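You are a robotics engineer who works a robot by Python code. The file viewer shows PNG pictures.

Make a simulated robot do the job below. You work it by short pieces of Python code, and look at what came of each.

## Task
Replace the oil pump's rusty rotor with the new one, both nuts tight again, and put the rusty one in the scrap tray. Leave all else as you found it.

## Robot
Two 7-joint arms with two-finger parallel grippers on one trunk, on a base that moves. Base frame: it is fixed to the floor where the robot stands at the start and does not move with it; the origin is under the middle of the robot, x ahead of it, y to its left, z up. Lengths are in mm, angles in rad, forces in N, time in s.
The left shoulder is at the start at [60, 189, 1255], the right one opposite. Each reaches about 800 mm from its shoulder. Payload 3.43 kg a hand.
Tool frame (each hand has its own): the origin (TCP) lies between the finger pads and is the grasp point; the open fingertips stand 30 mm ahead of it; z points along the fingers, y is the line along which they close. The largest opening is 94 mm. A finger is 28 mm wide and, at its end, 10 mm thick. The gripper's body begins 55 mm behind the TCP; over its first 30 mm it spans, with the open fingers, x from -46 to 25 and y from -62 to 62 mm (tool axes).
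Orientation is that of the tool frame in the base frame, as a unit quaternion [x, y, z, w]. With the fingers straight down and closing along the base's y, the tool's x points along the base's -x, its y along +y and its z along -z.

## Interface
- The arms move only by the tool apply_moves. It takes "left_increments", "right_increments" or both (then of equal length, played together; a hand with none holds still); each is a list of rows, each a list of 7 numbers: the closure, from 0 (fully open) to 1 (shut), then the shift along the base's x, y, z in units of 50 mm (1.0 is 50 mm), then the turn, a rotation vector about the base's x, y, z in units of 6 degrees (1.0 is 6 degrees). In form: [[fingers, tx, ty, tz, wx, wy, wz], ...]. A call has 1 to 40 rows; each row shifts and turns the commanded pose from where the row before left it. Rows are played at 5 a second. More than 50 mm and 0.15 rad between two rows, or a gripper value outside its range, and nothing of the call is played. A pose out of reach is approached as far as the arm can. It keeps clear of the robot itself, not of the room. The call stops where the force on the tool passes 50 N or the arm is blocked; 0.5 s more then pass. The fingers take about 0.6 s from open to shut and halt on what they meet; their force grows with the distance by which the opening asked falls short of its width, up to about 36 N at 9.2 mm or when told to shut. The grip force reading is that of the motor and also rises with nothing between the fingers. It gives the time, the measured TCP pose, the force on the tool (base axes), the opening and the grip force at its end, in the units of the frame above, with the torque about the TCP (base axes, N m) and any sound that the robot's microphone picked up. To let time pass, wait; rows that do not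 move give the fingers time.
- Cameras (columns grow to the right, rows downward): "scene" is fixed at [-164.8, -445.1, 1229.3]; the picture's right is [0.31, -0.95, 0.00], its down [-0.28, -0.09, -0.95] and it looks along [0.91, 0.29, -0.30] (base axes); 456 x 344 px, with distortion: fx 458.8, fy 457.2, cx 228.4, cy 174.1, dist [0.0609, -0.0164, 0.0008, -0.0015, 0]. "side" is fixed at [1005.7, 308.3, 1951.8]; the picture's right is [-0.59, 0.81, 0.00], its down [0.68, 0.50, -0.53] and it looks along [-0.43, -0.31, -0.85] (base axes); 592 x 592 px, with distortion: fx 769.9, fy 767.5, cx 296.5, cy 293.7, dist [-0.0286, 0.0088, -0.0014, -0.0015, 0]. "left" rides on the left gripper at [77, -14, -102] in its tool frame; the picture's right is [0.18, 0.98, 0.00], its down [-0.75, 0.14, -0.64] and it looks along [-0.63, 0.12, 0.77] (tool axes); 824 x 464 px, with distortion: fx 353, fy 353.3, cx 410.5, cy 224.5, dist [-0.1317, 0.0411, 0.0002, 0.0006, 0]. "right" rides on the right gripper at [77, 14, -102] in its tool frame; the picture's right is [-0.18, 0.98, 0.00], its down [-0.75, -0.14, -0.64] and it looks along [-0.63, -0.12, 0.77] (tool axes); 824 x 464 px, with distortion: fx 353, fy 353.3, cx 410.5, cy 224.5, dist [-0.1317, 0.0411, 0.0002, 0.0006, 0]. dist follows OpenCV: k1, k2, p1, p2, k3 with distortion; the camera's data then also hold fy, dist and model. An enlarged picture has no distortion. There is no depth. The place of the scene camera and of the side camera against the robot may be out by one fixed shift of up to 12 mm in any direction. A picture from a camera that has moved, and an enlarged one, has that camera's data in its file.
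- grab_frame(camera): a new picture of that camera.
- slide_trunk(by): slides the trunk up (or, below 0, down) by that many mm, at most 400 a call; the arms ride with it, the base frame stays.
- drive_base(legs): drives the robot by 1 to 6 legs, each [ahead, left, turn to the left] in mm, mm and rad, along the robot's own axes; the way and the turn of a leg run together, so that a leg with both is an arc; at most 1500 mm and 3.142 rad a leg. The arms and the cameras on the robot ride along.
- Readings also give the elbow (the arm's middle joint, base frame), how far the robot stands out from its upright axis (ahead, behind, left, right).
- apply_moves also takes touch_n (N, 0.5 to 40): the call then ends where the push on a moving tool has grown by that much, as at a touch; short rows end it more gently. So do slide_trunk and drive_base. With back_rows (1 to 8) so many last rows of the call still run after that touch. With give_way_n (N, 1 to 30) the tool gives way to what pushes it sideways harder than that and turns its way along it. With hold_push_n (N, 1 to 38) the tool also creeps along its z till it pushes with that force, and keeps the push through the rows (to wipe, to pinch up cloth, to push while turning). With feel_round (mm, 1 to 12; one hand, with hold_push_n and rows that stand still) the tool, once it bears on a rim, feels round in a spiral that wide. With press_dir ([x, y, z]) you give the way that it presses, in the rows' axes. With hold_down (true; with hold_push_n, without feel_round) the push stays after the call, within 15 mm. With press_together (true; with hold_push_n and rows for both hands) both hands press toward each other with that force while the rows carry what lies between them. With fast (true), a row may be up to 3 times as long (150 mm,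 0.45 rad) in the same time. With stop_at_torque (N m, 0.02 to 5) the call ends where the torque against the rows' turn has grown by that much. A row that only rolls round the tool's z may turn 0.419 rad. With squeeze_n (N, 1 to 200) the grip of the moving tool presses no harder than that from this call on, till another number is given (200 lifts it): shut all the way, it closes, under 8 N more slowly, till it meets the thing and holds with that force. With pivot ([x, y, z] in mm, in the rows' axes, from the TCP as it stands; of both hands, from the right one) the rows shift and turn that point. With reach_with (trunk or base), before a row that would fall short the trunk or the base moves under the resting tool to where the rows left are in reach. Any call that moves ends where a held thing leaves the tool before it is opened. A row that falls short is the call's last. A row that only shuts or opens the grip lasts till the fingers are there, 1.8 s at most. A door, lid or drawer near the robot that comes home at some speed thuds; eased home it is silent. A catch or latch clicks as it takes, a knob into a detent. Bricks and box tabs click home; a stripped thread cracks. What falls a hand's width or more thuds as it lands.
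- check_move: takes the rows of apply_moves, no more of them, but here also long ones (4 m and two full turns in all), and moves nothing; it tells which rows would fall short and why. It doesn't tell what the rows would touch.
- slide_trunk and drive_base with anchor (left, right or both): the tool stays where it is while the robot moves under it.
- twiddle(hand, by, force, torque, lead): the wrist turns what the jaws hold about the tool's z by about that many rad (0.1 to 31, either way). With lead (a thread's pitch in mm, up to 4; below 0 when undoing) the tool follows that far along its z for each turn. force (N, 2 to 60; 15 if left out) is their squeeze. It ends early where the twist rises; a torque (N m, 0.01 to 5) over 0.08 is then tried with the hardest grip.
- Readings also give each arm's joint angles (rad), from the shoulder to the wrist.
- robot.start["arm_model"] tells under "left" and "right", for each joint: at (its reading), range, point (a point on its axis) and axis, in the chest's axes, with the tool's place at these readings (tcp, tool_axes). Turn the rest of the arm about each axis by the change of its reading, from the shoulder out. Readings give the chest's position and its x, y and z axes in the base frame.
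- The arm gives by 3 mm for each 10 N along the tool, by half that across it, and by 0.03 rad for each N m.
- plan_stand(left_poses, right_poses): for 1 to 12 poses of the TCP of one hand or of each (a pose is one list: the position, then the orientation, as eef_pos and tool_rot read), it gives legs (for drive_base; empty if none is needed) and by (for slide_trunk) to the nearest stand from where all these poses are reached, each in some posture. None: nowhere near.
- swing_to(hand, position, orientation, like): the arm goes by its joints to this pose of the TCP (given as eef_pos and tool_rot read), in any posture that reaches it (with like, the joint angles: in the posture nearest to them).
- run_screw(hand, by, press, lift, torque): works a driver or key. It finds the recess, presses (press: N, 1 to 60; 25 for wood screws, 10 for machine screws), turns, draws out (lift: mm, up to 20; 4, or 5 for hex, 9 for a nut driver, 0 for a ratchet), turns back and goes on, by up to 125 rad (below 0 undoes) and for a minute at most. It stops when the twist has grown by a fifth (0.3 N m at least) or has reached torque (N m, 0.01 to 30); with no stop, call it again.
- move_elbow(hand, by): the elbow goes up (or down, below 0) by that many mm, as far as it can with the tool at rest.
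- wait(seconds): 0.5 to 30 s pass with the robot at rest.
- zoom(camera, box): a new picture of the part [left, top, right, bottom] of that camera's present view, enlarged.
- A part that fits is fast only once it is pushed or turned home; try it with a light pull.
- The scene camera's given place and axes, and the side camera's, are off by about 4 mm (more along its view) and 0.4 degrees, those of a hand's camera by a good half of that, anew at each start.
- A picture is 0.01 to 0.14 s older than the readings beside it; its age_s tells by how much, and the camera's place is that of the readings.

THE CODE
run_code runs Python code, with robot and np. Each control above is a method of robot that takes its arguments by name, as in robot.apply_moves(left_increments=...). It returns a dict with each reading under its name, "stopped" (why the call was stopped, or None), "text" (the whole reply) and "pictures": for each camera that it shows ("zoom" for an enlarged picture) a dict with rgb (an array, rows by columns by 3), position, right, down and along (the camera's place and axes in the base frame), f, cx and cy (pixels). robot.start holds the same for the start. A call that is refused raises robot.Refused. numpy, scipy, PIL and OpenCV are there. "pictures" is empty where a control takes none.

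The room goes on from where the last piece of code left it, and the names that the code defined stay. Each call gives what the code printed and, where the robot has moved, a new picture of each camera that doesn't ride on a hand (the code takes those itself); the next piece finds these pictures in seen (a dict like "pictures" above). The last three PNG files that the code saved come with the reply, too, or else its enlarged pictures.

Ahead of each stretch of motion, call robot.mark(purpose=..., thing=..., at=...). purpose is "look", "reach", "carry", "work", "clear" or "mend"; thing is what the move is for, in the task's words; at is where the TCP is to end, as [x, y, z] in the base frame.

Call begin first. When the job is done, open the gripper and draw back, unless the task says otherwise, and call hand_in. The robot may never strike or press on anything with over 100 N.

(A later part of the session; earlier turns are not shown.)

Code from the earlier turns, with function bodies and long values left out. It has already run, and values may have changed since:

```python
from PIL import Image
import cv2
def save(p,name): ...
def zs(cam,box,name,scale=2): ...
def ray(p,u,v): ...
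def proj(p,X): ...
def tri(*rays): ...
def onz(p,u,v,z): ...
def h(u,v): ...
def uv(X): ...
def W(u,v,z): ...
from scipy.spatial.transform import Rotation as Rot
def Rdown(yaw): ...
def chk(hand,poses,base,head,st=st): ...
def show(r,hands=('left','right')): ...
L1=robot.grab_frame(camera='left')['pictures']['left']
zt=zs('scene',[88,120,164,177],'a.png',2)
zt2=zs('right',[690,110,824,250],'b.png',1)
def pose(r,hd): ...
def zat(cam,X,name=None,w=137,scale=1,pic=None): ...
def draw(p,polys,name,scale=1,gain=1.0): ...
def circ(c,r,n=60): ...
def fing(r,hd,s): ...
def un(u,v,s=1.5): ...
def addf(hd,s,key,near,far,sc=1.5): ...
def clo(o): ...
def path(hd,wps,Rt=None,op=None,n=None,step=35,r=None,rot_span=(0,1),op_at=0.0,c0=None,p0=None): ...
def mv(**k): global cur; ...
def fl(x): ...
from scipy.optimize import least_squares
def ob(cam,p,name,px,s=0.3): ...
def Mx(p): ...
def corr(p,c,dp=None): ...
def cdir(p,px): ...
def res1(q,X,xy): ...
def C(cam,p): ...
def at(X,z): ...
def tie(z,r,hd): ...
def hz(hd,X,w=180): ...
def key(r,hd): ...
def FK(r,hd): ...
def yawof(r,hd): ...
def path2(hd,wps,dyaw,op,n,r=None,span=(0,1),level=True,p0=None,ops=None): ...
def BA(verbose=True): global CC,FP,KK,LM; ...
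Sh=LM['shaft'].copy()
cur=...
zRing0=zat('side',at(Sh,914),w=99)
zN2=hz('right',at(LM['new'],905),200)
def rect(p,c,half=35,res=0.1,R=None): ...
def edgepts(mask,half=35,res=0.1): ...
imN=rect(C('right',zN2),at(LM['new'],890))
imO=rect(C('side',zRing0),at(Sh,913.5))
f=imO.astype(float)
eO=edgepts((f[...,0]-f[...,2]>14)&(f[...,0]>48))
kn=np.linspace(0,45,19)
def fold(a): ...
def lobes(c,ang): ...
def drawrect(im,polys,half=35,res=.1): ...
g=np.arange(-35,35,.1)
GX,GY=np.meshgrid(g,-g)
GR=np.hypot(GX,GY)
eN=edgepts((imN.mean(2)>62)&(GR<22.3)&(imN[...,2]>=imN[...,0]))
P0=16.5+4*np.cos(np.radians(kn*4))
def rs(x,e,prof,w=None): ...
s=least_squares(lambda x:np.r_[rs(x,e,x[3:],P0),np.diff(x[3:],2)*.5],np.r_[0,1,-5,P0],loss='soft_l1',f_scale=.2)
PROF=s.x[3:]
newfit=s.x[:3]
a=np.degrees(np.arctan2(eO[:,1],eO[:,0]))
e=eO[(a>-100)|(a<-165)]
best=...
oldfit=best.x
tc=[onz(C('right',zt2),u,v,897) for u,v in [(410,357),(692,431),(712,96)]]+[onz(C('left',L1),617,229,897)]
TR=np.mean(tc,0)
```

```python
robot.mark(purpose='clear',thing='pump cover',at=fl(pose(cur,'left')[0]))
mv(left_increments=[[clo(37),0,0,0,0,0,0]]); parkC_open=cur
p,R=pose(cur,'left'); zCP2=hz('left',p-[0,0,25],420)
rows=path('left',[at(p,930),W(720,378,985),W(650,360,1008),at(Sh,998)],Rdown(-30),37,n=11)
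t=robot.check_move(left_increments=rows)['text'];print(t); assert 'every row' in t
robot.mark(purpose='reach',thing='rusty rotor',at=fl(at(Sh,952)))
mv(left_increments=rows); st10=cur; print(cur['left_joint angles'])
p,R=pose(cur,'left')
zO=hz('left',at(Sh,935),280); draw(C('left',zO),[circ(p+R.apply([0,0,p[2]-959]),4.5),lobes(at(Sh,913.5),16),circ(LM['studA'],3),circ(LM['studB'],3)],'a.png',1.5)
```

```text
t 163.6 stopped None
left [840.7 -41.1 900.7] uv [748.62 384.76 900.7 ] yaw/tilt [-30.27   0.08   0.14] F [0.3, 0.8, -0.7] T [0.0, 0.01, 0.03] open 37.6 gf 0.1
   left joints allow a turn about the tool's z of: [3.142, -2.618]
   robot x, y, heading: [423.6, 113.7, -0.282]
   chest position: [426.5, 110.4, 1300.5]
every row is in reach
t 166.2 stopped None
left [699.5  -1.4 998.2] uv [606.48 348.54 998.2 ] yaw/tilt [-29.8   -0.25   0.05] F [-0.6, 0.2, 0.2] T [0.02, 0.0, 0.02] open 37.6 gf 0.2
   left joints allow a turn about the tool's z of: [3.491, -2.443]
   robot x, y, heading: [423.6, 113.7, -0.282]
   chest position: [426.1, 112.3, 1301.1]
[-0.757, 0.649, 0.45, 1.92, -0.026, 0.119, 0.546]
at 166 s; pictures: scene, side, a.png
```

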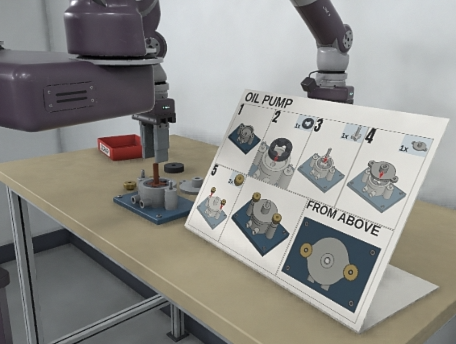

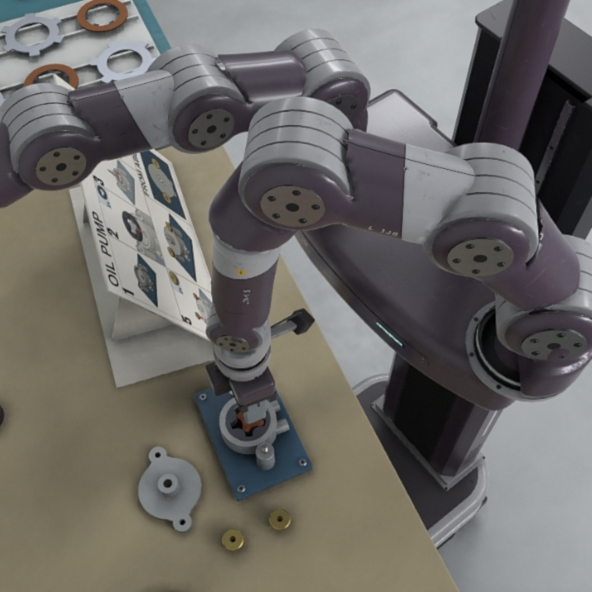

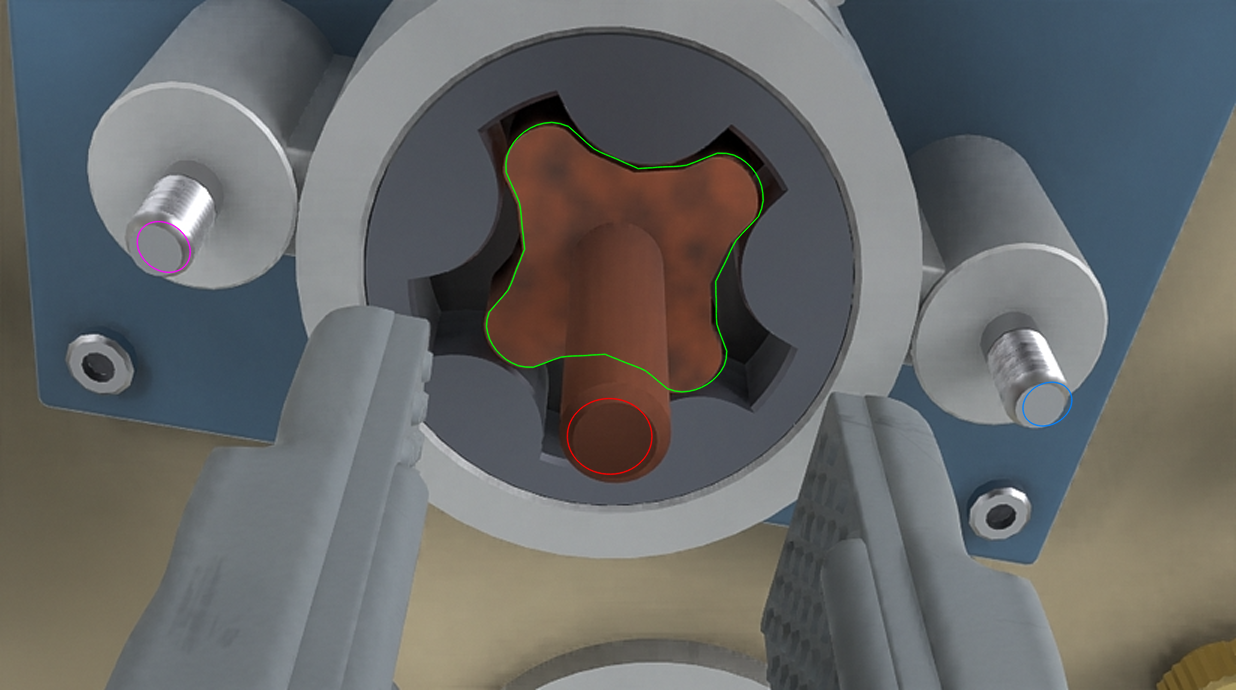

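```python
p,R=pose(cur,'left'); tg=at(p+W(.3,.6,0),952)
mv(left_increments=path('left',[tg],None,24,n=5)+[[1,0,0,0,0,0,0]],squeeze_n=30); oldG=cur
assert 9<cur['left_opening']<13.5 and not cur['stopped']
zOG=hz('left',at(Sh,935),340); save(zOG,'c.png')
robot.mark(purpose='carry',thing='rusty rotor',at=fl(at(TR,920)))
mv(left_increments=[[1,0,0,dz/50,0,0,0] for dz in [3,4,5,5,5,5,5,5,5,5]],touch_n=12); oldUp=cur; print(cur['left_joint angles'])
z=hz('left',at(Sh,960),420); save(z,'a.png')
zsO=zat('scene',at(Sh,945),w=76); p=pose(cur,'left')[0]
draw(C('scene',zsO),[circ(at(Sh,p[2]-38.5),6),circ(at(Sh,p[2]-54.5),6),circ(at(Sh,p[2]-66.5),6)],'b.png',2.5)
```

```text
t 168.3 stopped None
left [698.5   0.6 951.8] uv [604.62 349.77 951.8 ] yaw/tilt [-29.66   0.03  -0.11] F [-0.1, -0.4, -0.7] T [0.0, 0.05, -0.01] open 11.4 gf 30.7
   left joints allow a turn about the tool's z of: [6.283, -5.236]
   robot x, y, heading: [423.6, 113.7, -0.282]
   chest position: [426.2, 112.2, 1301.1]
t 170.8 stopped None
left [699.9   0.3 997.8] uv [605.98 350.21 997.8 ] yaw/tilt [-29.66   0.03  -0.11] F [0.4, -0.6, -1.7] T [-0.02, 0.02, -0.03] open 11.4 gf 31.0
   left joints allow a turn about the tool's z of: [3.491, -2.443]
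   robot x, y, heading: [423.6, 113.7, -0.282]
   chest position: [426.1, 112.4, 1301.1]
[-0.754, 0.646, 0.459, 1.918, -0.005, 0.115, 0.524]
at 171 s; pictures: scene, side, c.png, a.png, b.png
```

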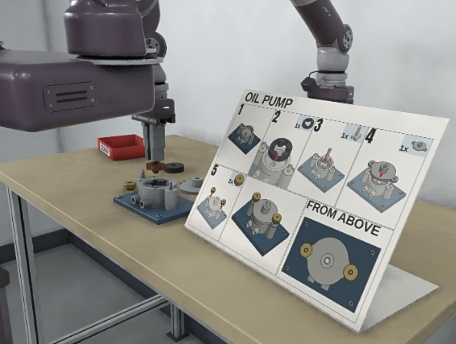

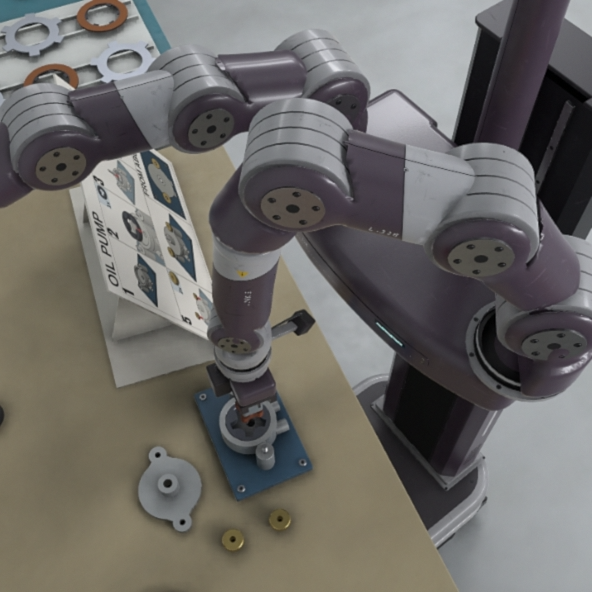

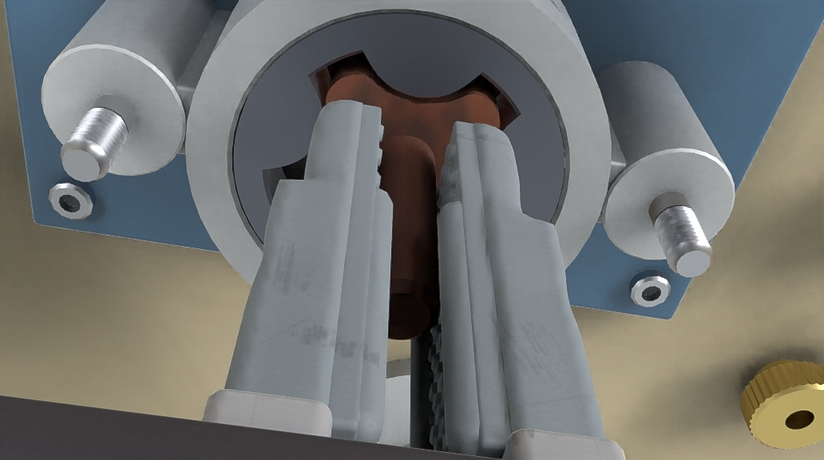

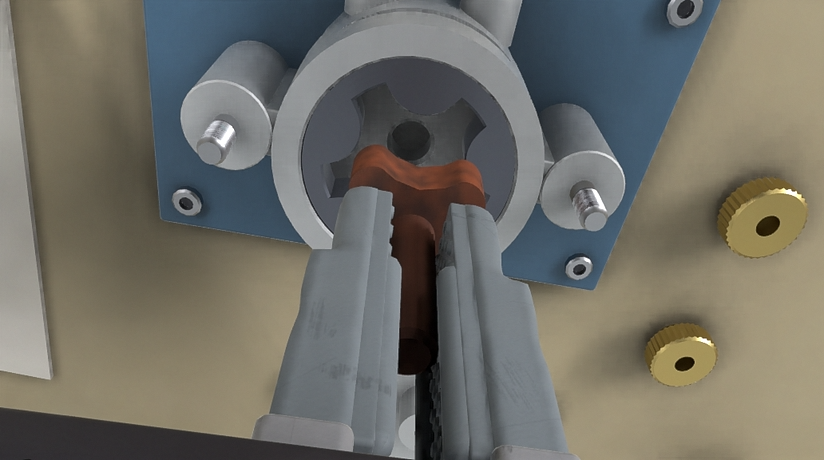

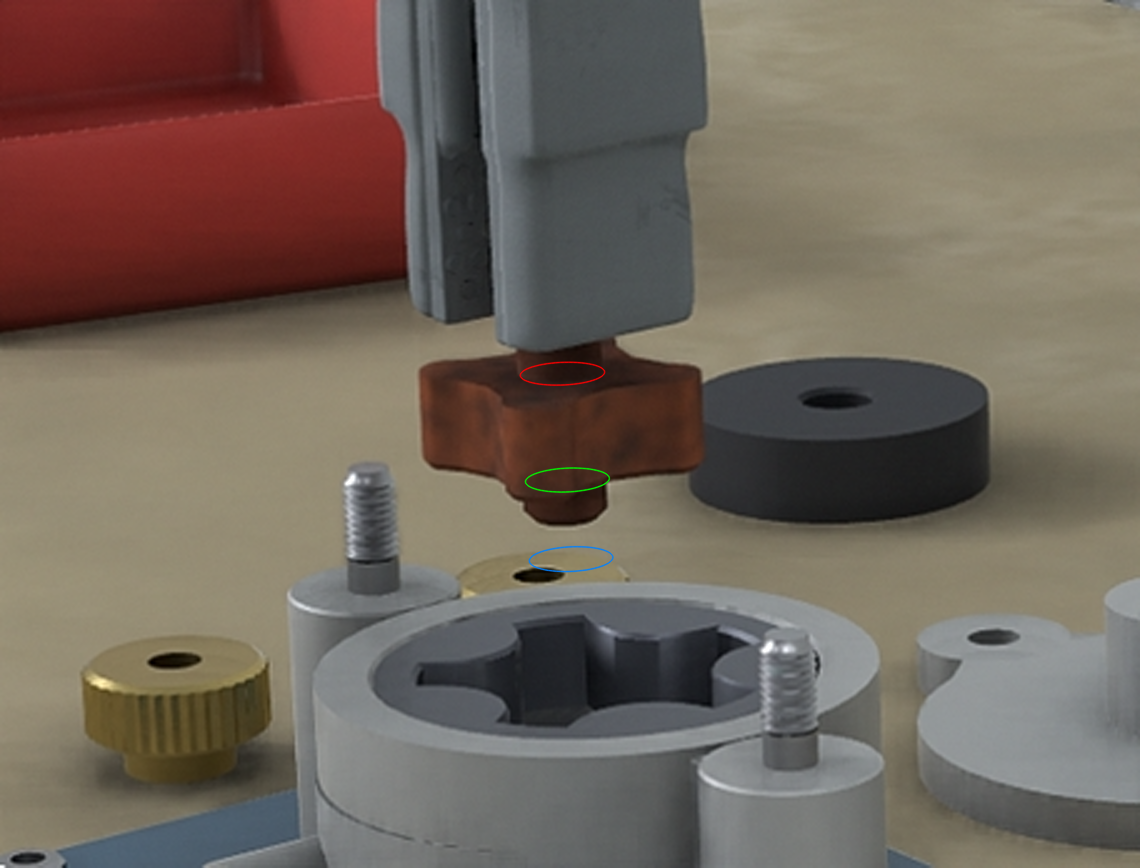

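```python
Rt=Rot.from_euler('z',3,degrees=True)*Rot.from_euler('y',-35,degrees=True)*Rot.from_quat([0,1,0,0]); print(Rt.apply([0,0,1]))
PT=np.array([1078,311,0.])
rows=path('left',[W(622,375,1016),W(690,560,1030),W(755,745,1000),at(PT,950),at(PT,920)],Rt,0,n=21,rot_span=(.05,.92))
print(np.abs(np.array(rows)).max(0))
t=robot.check_move(left_increments=rows)['text'];print(t); assert 'every row' in t and Rt.apply([0,0,1])[0]>0
mv(left_increments=rows); assert not cur['stopped'] and cur['left_ft_force'][2]<1
mv(left_increments=[[1,0,0,-1.4/50,0,0,0]]*9,touch_n=3); print(cur['left_joint angles'])
p,R=pose(cur,'left'); save(robot.grab_frame(camera='left')['pictures']['left'],'a.png'); z=zat('scene',at(TR,900),'b.png',w=90,scale=2)
zRing1=zat('side',at(Sh,914),w=99); draw(C('side',zRing1),[circ(at(Sh,899.5),6),lobes(at(Sh,913.5),16),circ(LM['studA'],3),circ(LM['studB'],3)],'c.png',2,1.4)
```

```text
[ 0.57  0.03 -0.82]
[1.   0.6  0.52 0.35 0.11 0.47 0.43]
every row is in reach
t 176.2 stopped None
left [1076.8  312.   921.8] uv [776.54 808.6  921.8 ] yaw/tilt [  3.54 -35.11   2.08] F [0.4, 0.2, -1.6] T [0.01, -0.02, -0.02] open 11.4 gf 31.3
   left joints allow a turn about the tool's z of: [5.76, -2.967]
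   robot x, y, heading: [423.6, 113.7, -0.282]
   chest position: [427.0, 112.5, 1300.4]
t 178.0 stopped stopped in row 7 (left hand): the force on the tool changed by as much as was asked; the commanded pose now lies on the row's line, as far along as the tool got
left [1076.6  310.5  915.1] uv [777.11 807.2  915.1 ] yaw/tilt [  3.54 -35.11   2.08] F [0.2, -0.4, 0.3] T [0.0, -0.03, 0.0] open 11.4 gf 30.6
   left joints allow a turn about the tool's z of: [5.76, -2.967]
   robot x, y, heading: [423.6, 113.7, -0.282]
   chest position: [426.9, 112.4, 1300.4]
   stopped in row 7 (left hand): the force on the tool changed by as much as was asked; the commanded pose now lies on the row's line, as far along as the tool got
[0.349, 0.894, 1.236, 0.401, -0.909, -0.012, 0.895]
at 178 s; pictures: scene, side, a.png, b.png, c.png
```

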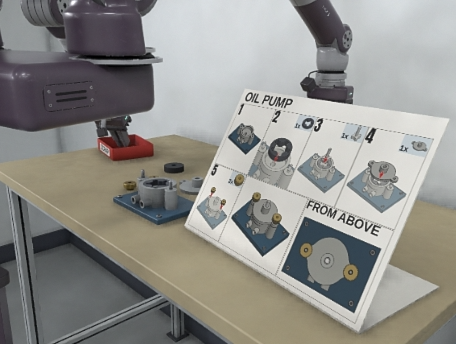

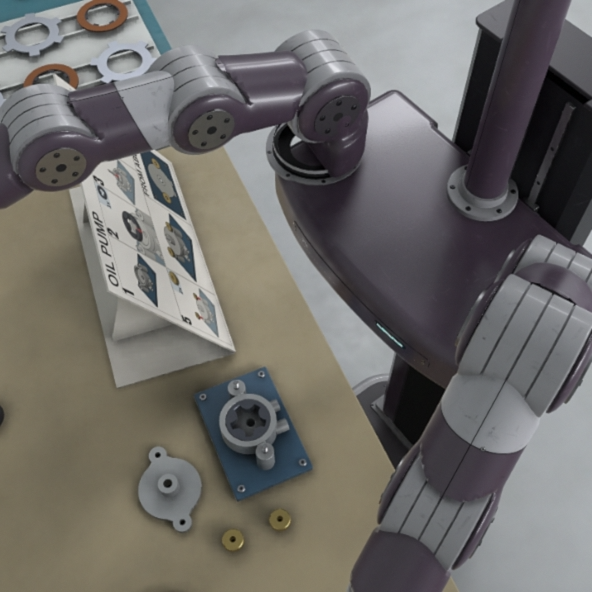

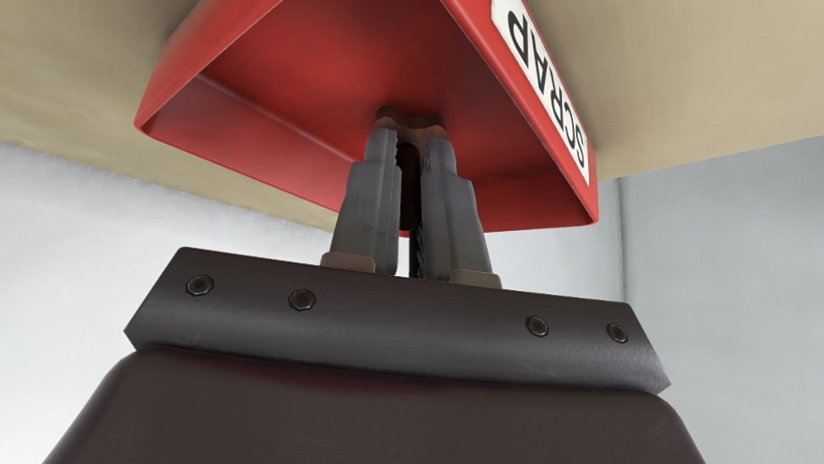

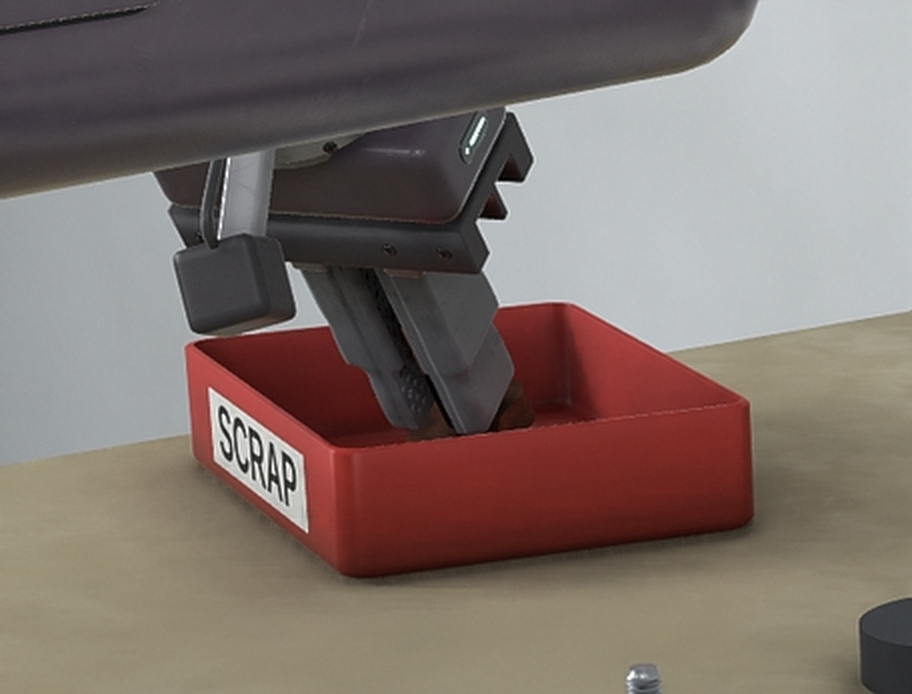

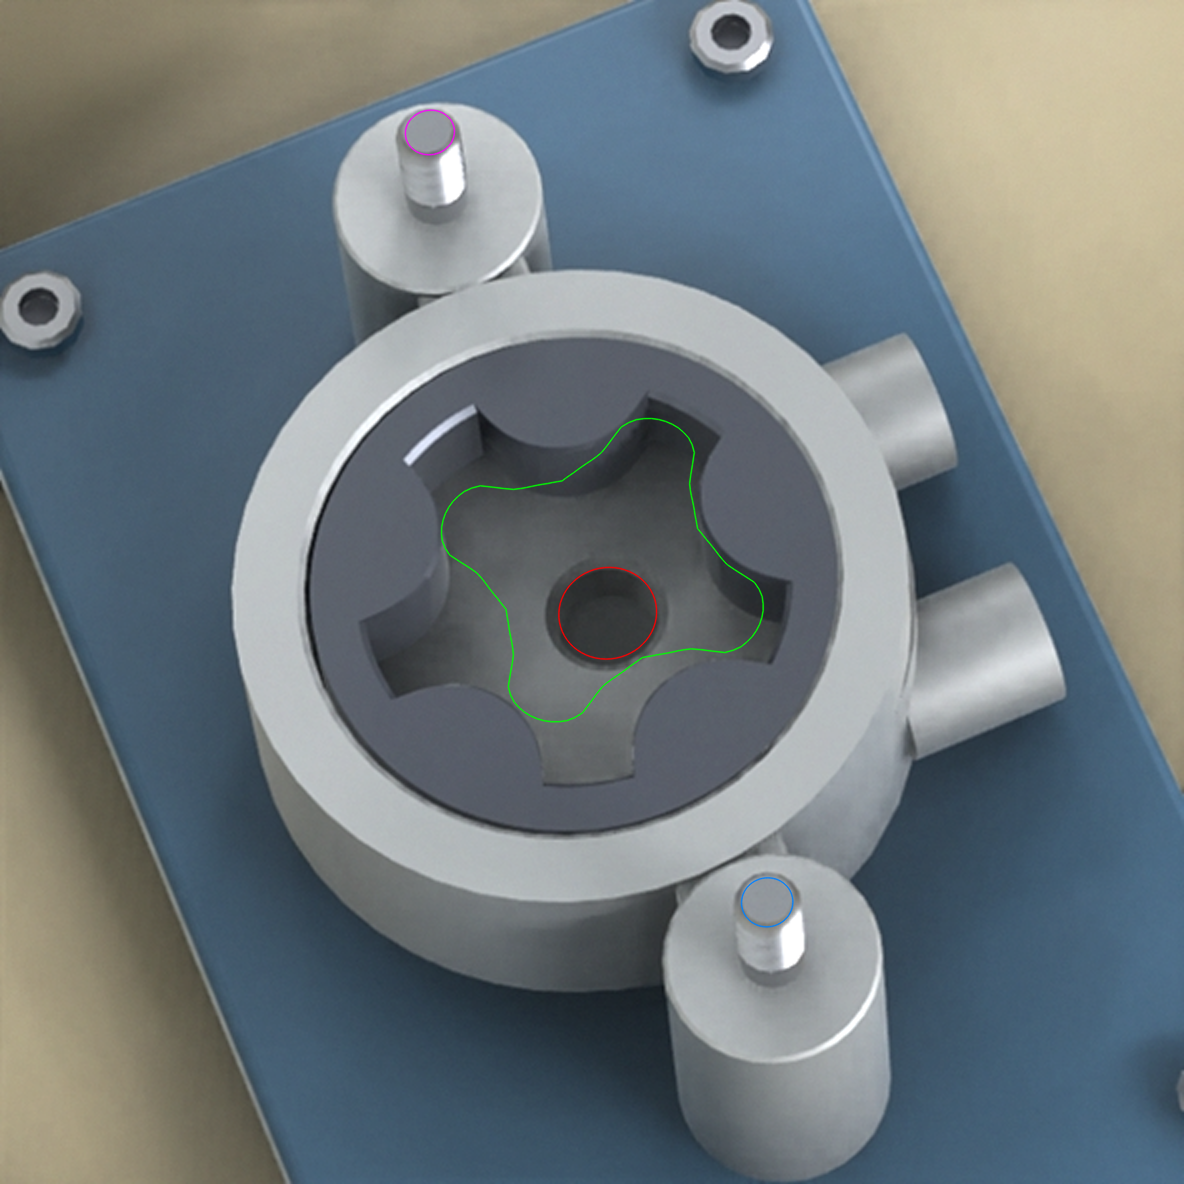

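```python
p,R=pose(cur,'left'); tz=R.apply([0,0,1]); WAIT=W(725,735,1005)
rows=[[clo(37),0,0,0,0,0,0]]+path('left',[p-tz*25,p-tz*50,WAIT],Rdown(-10),37,n=16,rot_span=(.33,1))
print(np.abs(np.array(rows)).max(0),np.linalg.norm(np.array(rows)[:,4:],axis=1).max())
t=robot.check_move(left_increments=rows)['text'];print(t); assert 'every row' in t
robot.mark(purpose='clear',thing='rusty rotor',at=fl(WAIT))
mv(left_increments=rows); print(cur['left_joint angles'])
save(robot.grab_frame(camera='left')['pictures']['left'],'a.png'); z=zat('scene',at(TR,900),'b.png',w=90,scale=2)
show(cur,['right'])
zN3=hz('right',at(LM['new'],905),200); stN3=cur; p,R=pose(cur,'right')
draw(C('right',zN3),[circ(LM['new'],4),lobes(at(LM['new'],889),-6.2),circ(at(LM['new'],875),28)],'c.png',1.5,1.4)
```

```text
[0.61 0.15 0.11 0.19 0.05 0.82 0.29] 0.8672737078751506
left hand would fall short: row 11, 12, 13, 14, 15, 16 (row 11: the arm can't take that pose from this posture; short by 9.0 mm and 0.07 rad; another posture of the arm reaches the last pose; with reach_with the robot looks for a place from which the rows are in reach)
Traceback (most recent call last):
  File "code47", line 4, in <module>
    t=robot.check_move(left_increments=rows)['text'];print(t); assert 'every row' in t
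                                                                      ^^^^^^^^^^^^^^^^
AssertionError
at 178 s; pictures: scene, side
```

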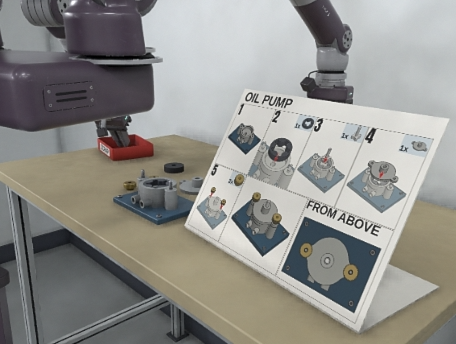

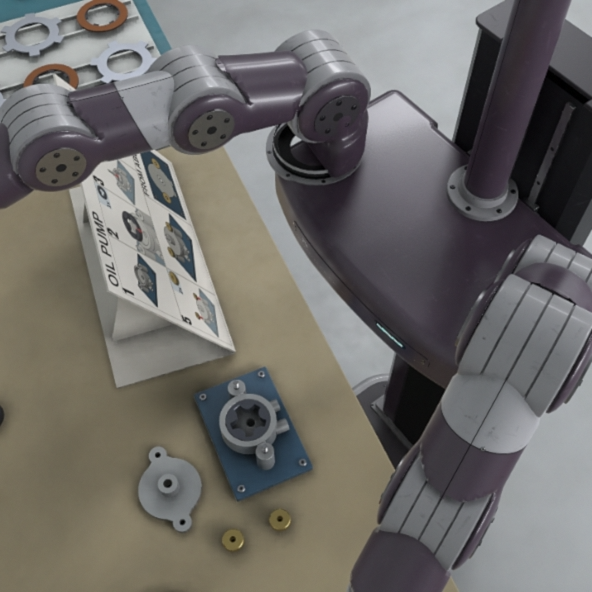

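```python
p,R=pose(cur,'left'); tz=R.apply([0,0,1])
SHL=np.array([535.9,277,0.])
cands={}
for name,ang,dist,zz,yw,sp in [('a',3.7,470,1005,3.7,.33),('b',3.7,470,1005,-10,.33),('c',3.0,470,1005,3,.33),('d',4.5,470,1005,4.5,.33),('e',3.7,500,1010,3.7,.2),('f',2,470,1005,3,.33)]:
    Wt=SHL+[dist*np.cos(np.radians(ang)),dist*np.sin(np.radians(ang)),zz]
    rows=[[clo(37),0,0,0,0,0,0]]+path('left',[p-tz*25,p-tz*50,Wt],Rdown(yw),37,n=12,rot_span=(sp,1))
    cands[name]=(Wt,rows)
    print(name,uv(Wt),np.linalg.norm(np.array(rows)[:,4:],axis=1).max().round(2),robot.check_move(left_increments=rows)['text'][:150])
```

```text
a [ 716.62  768.62 1005.  ] 1.08 every row is in reach
b [ 716.62  768.62 1005.  ] 1.15 left hand would fall short: row 9, 10, 11, 12 (row 9: joint 5 at its end (1 is at the shoulder); short by 6.0 mm and 0.052 rad; another posture of the
c [ 719.78  763.82 1005.  ] 1.08 every row is in reach
d [ 712.94  774.05 1005.  ] 1.08 every row is in reach
e [ 741.58  785.26 1010.  ] 0.91 every row is in reach
f [ 724.19  756.9  1005.  ] 1.08 every row is in reach
at 178 s; pictures: scene, side
```

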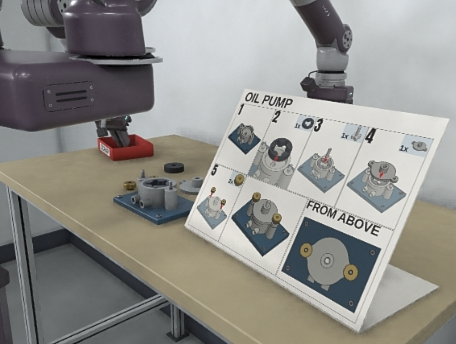

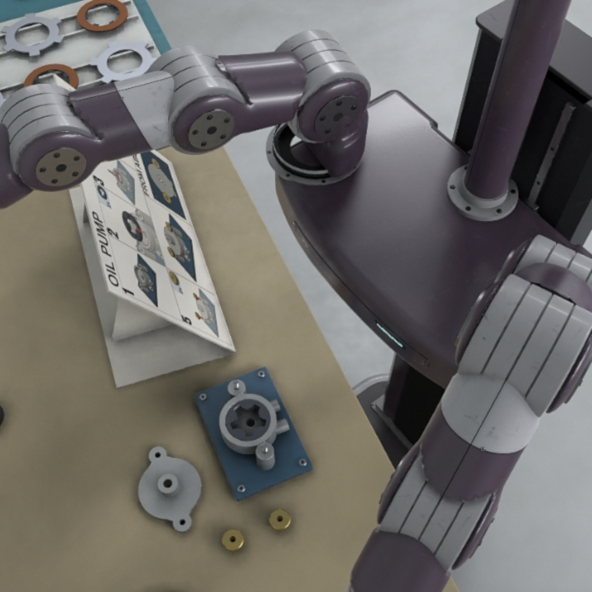

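```python
WAIT,rows=cands['c']
robot.mark(purpose='clear',thing='rusty rotor',at=fl(WAIT))
mv(left_increments=rows); print(cur['left_joint angles'])
save(robot.grab_frame(camera='left')['pictures']['left'],'a.png'); z=zat('scene',at(TR,900),'b.png',w=90,scale=2)
show(cur,['right'])
zN3=hz('right',at(LM['new'],905),200); stN3=cur; p,R=pose(cur,'right')
draw(C('right',zN3),[circ(LM['new'],4),lobes(at(LM['new'],889),-6.2),circ(at(LM['new'],875),28)],'c.png',1.5,1.4)
```

```text
t 183.0 stopped None
left [1005.5  302.5 1006.3] uv [ 719.54  764.72 1006.3 ] yaw/tilt [ 2.86 -0.01 -0.23] F [-0.2, 0.1, 0.0] T [0.01, 0.01, -0.01] open 37.5 gf 0.0
   left joints allow a turn about the tool's z of: [2.967, -2.967]
   robot x, y, heading: [423.6, 113.7, -0.282]
   chest position: [427.0, 112.4, 1300.2]
[0.337, 1.026, 0.093, 1.45, 0.003, 0.569, -0.009]
t 183.0 stopped None
right [ 919.2 -339.  1012.6] uv [ 965.55  166.02 1012.6 ] yaw/tilt [-16.21   0.23   0.03] F [-0.8, 0.0, 0.2] T [-0.03, -0.03, 0.01] open 40.3 gf 0.1
   left joints allow a turn about the tool's z of: [2.967, -2.967]
   robot x, y, heading: [423.6, 113.7, -0.282]
   chest position: [427.0, 112.4, 1300.2]
at 183 s; pictures: scene, side, a.png, b.png, c.png
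```

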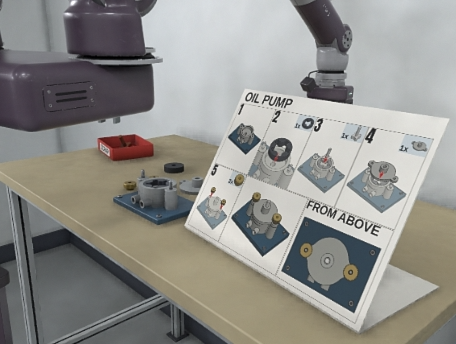

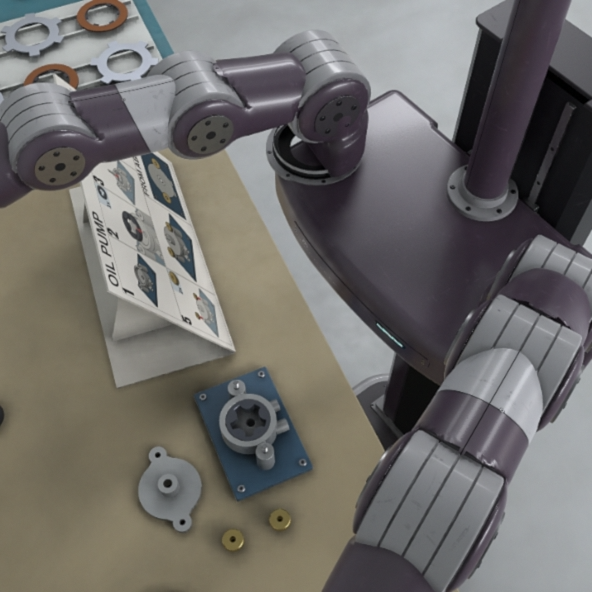

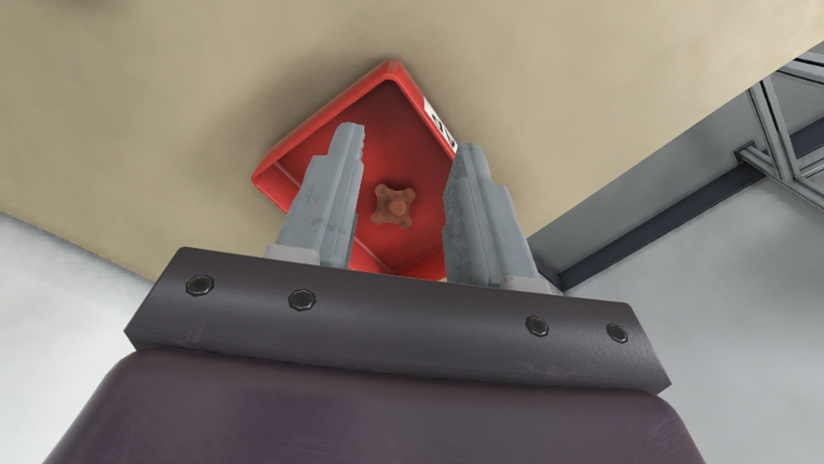

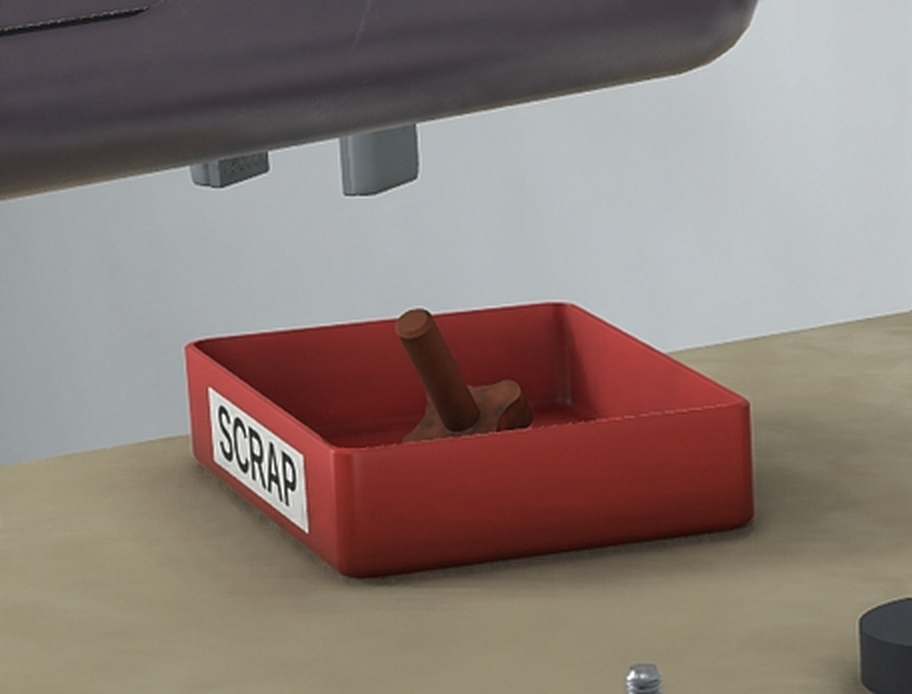

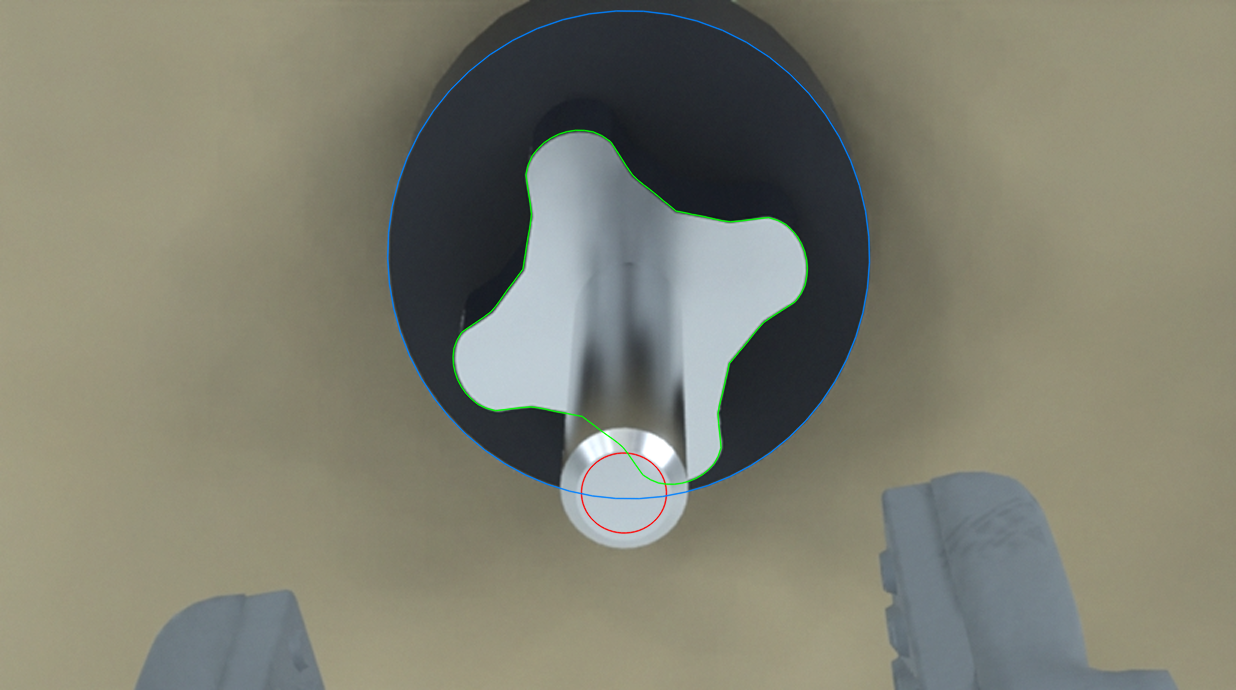

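```python
N=LM['new'].copy()
rows=path('right',[at(N,975),at(N,927.5)],Rdown(-16),25,n=7)
t=robot.check_move(right_increments=rows)['text'];print(t); assert 'every row' in t
robot.mark(purpose='reach',thing='new rotor',at=fl(at(N,927.5)))
mv(right_increments=rows); stN4=cur; print(cur['right_joint angles'],cur['right_elbow'])
zN4=hz('right',at(N,905),260); p,R=pose(cur,'right')
draw(C('right',zN4),[circ(N,4.5),lobes(at(N,889),-6.2),circ(p+R.apply([0,0,p[2]-N[2]]),4.5),fing(cur,'right',1),fing(cur,'right',-1)],'a.png',1.5,1.5)
```

```text
every row is in reach
t 185.4 stopped None
right [ 922.5 -339.6  927.4] uv [968.71 167.15 927.4 ] yaw/tilt [-16.1    0.36  -0.07] F [0.0, -0.3, -0.1] T [-0.01, 0.02, 0.0] open 25.4 gf 0.0
   right joints allow a turn about the tool's z of: [3.142, -2.793]
   robot x, y, heading: [423.6, 113.7, -0.282]
   chest position: [427.0, 112.4, 1300.2]
[0.197, 1.613, -0.138, 0.764, 0.0, 0.906, -0.197] [711.9, -231.2, 1273.8]
at 185 s; pictures: scene, side, a.png
```

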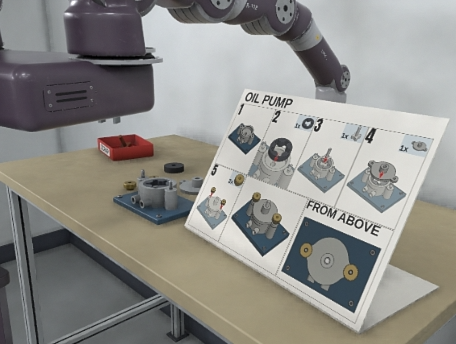

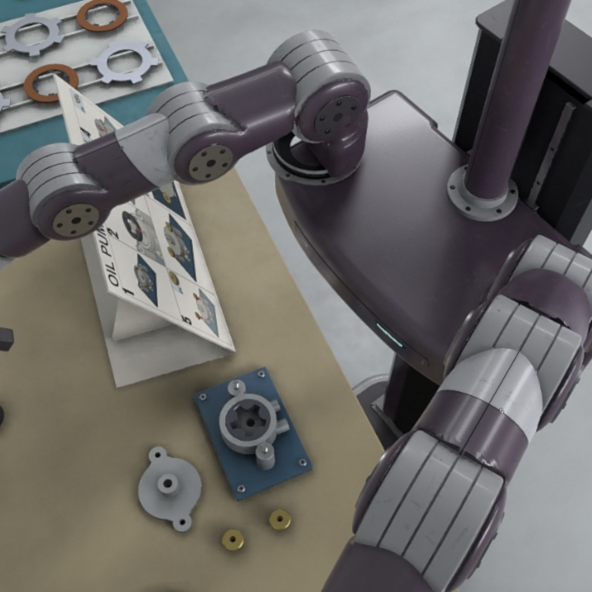

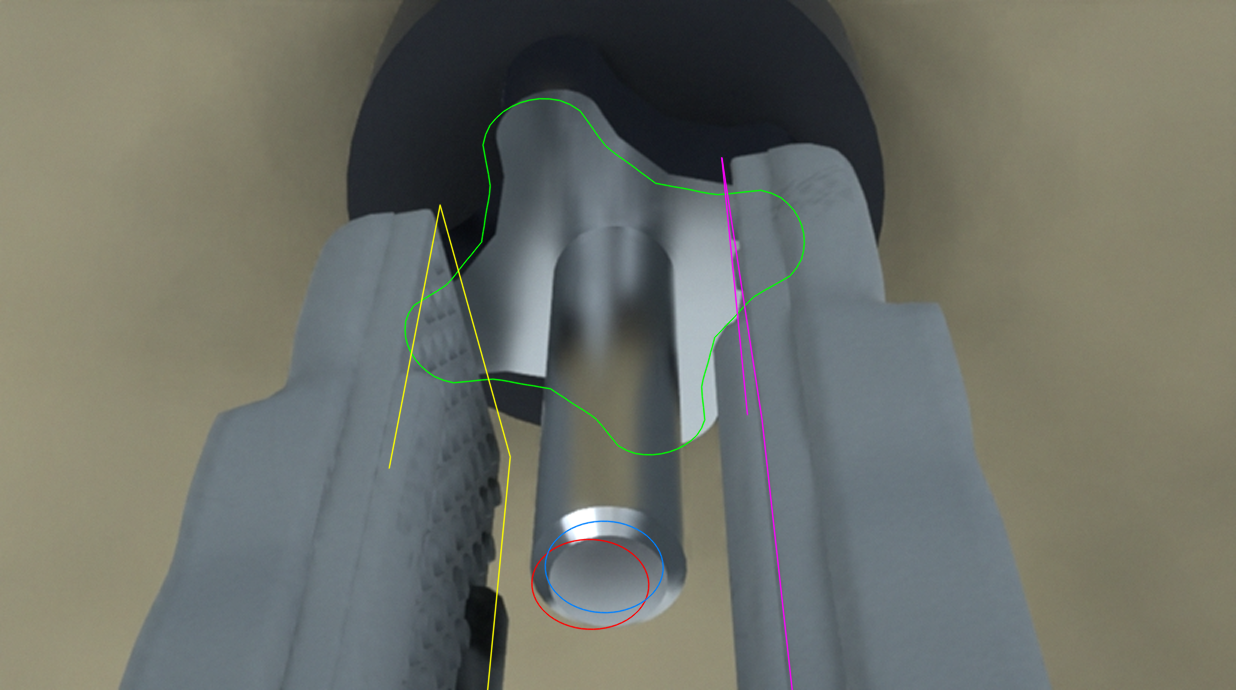

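```python
d=Rdown(-16).apply([-.5,.2,0])
mv(right_increments=[[1,*[float(x) for x in d/50],0,0,0],[1,0,0,0,0,0,0]]); newG=cur
assert 9<cur['right_opening']<13.5 and not cur['stopped']
zNG=hz('right',at(N,905),260); save(zNG,'c.png')
p=pose(cur,'right')[0]
rows=path('right',[at(p,948),W(930,245,992),W(840,315,1015),W(700,346,1015),W(622,350,1004),at(Sh,990)],Rdown(6.2),0,n=21,rot_span=(.2,.95))
print(np.array([uv(x) for x in p+np.cumsum(np.array(rows)[:,1:4]*50,0)]))
t=robot.check_move(right_increments=rows)['text'];print(t); assert 'every row' in t
robot.mark(purpose='carry',thing='new rotor',at=fl(at(Sh,952)))
mv(right_increments=rows); stR1=cur; print(cur['right_joint angles'])
p,R=pose(cur,'right')
zR1=hz('right',at(Sh,935),340); draw(C('right',zR1),[lobes(at(Sh,913.5),16),lobes(p-[0,0,38.5],16),circ(LM['studA'],3),circ(LM['studB'],3),circ(at(Sh,899.5),6)],'a.png',1.5,1.5)
zR1s=zat('scene',at(Sh,935),w=76); draw(C('scene',zR1s),[lobes(at(Sh,p[2]-38.5),16),lobes(at(Sh,p[2]-52.5),16),circ(at(Sh,p[2]-59),6)],'b.png',2.5)
```

```text
t 186.4 stopped None
right [ 923.  -341.3  929.1] uv [969.99 165.93 929.1 ] yaw/tilt [-16.1   -0.03   0.23] F [-0.7, 0.1, 1.4] T [-0.04, 0.04, -0.04] open 11.4 gf 36.0
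   right joints allow a turn about the tool's z of: [3.142, -2.793]
   robot x, y, heading: [423.6, 113.7, -0.282]
   chest position: [426.8, 112.4, 1300.2]
[[ 969.99  165.93  932.58]
 [ 969.99  165.93  942.31]
 [ 969.57  166.82  952.92]
 [ 965.27  175.83  963.9 ]
 [ 955.6   195.75  974.89]
 [ 941.69  223.4   984.93]
 [ 927.15  249.57  993.65]
 [ 907.06  271.86 1002.32]
 [ 879.99  292.01 1010.05]
 [ 850.42  309.4  1014.59]
 [ 821.51  323.28 1015.  ]
 [ 789.43  332.71 1015.  ]
 [ 756.08  338.88 1015.  ]
 [ 723.91  343.14 1015.  ]
 [ 694.85  346.59 1014.95]
 [ 667.7   348.72 1013.13]
 [ 644.28  349.63 1009.58]
 [ 626.64  349.95 1005.4 ]
 [ 615.08  350.    999.55]
 [ 608.57  349.89  992.51]
 [ 606.38  349.83  990.  ]]
every row is in reach
t 191.1 stopped None
right [699.5   1.1 990.1] uv [605.23 350.7  990.1 ] yaw/tilt [ 6.3  -0.01 -0.23] F [0.6, -0.4, -1.8] T [0.0, -0.02, 0.01] open 11.4 gf 36.1
   right joints allow a turn about the tool's z of: [5.585, -5.934]
   robot x, y, heading: [423.6, 113.7, -0.282]
   chest position: [427.3, 115.2, 1299.6]
[-0.592, 0.534, 0.646, 1.939, -0.206, 0.017, 0.405]
at 191 s; pictures: scene, side, c.png, a.png, b.png
```

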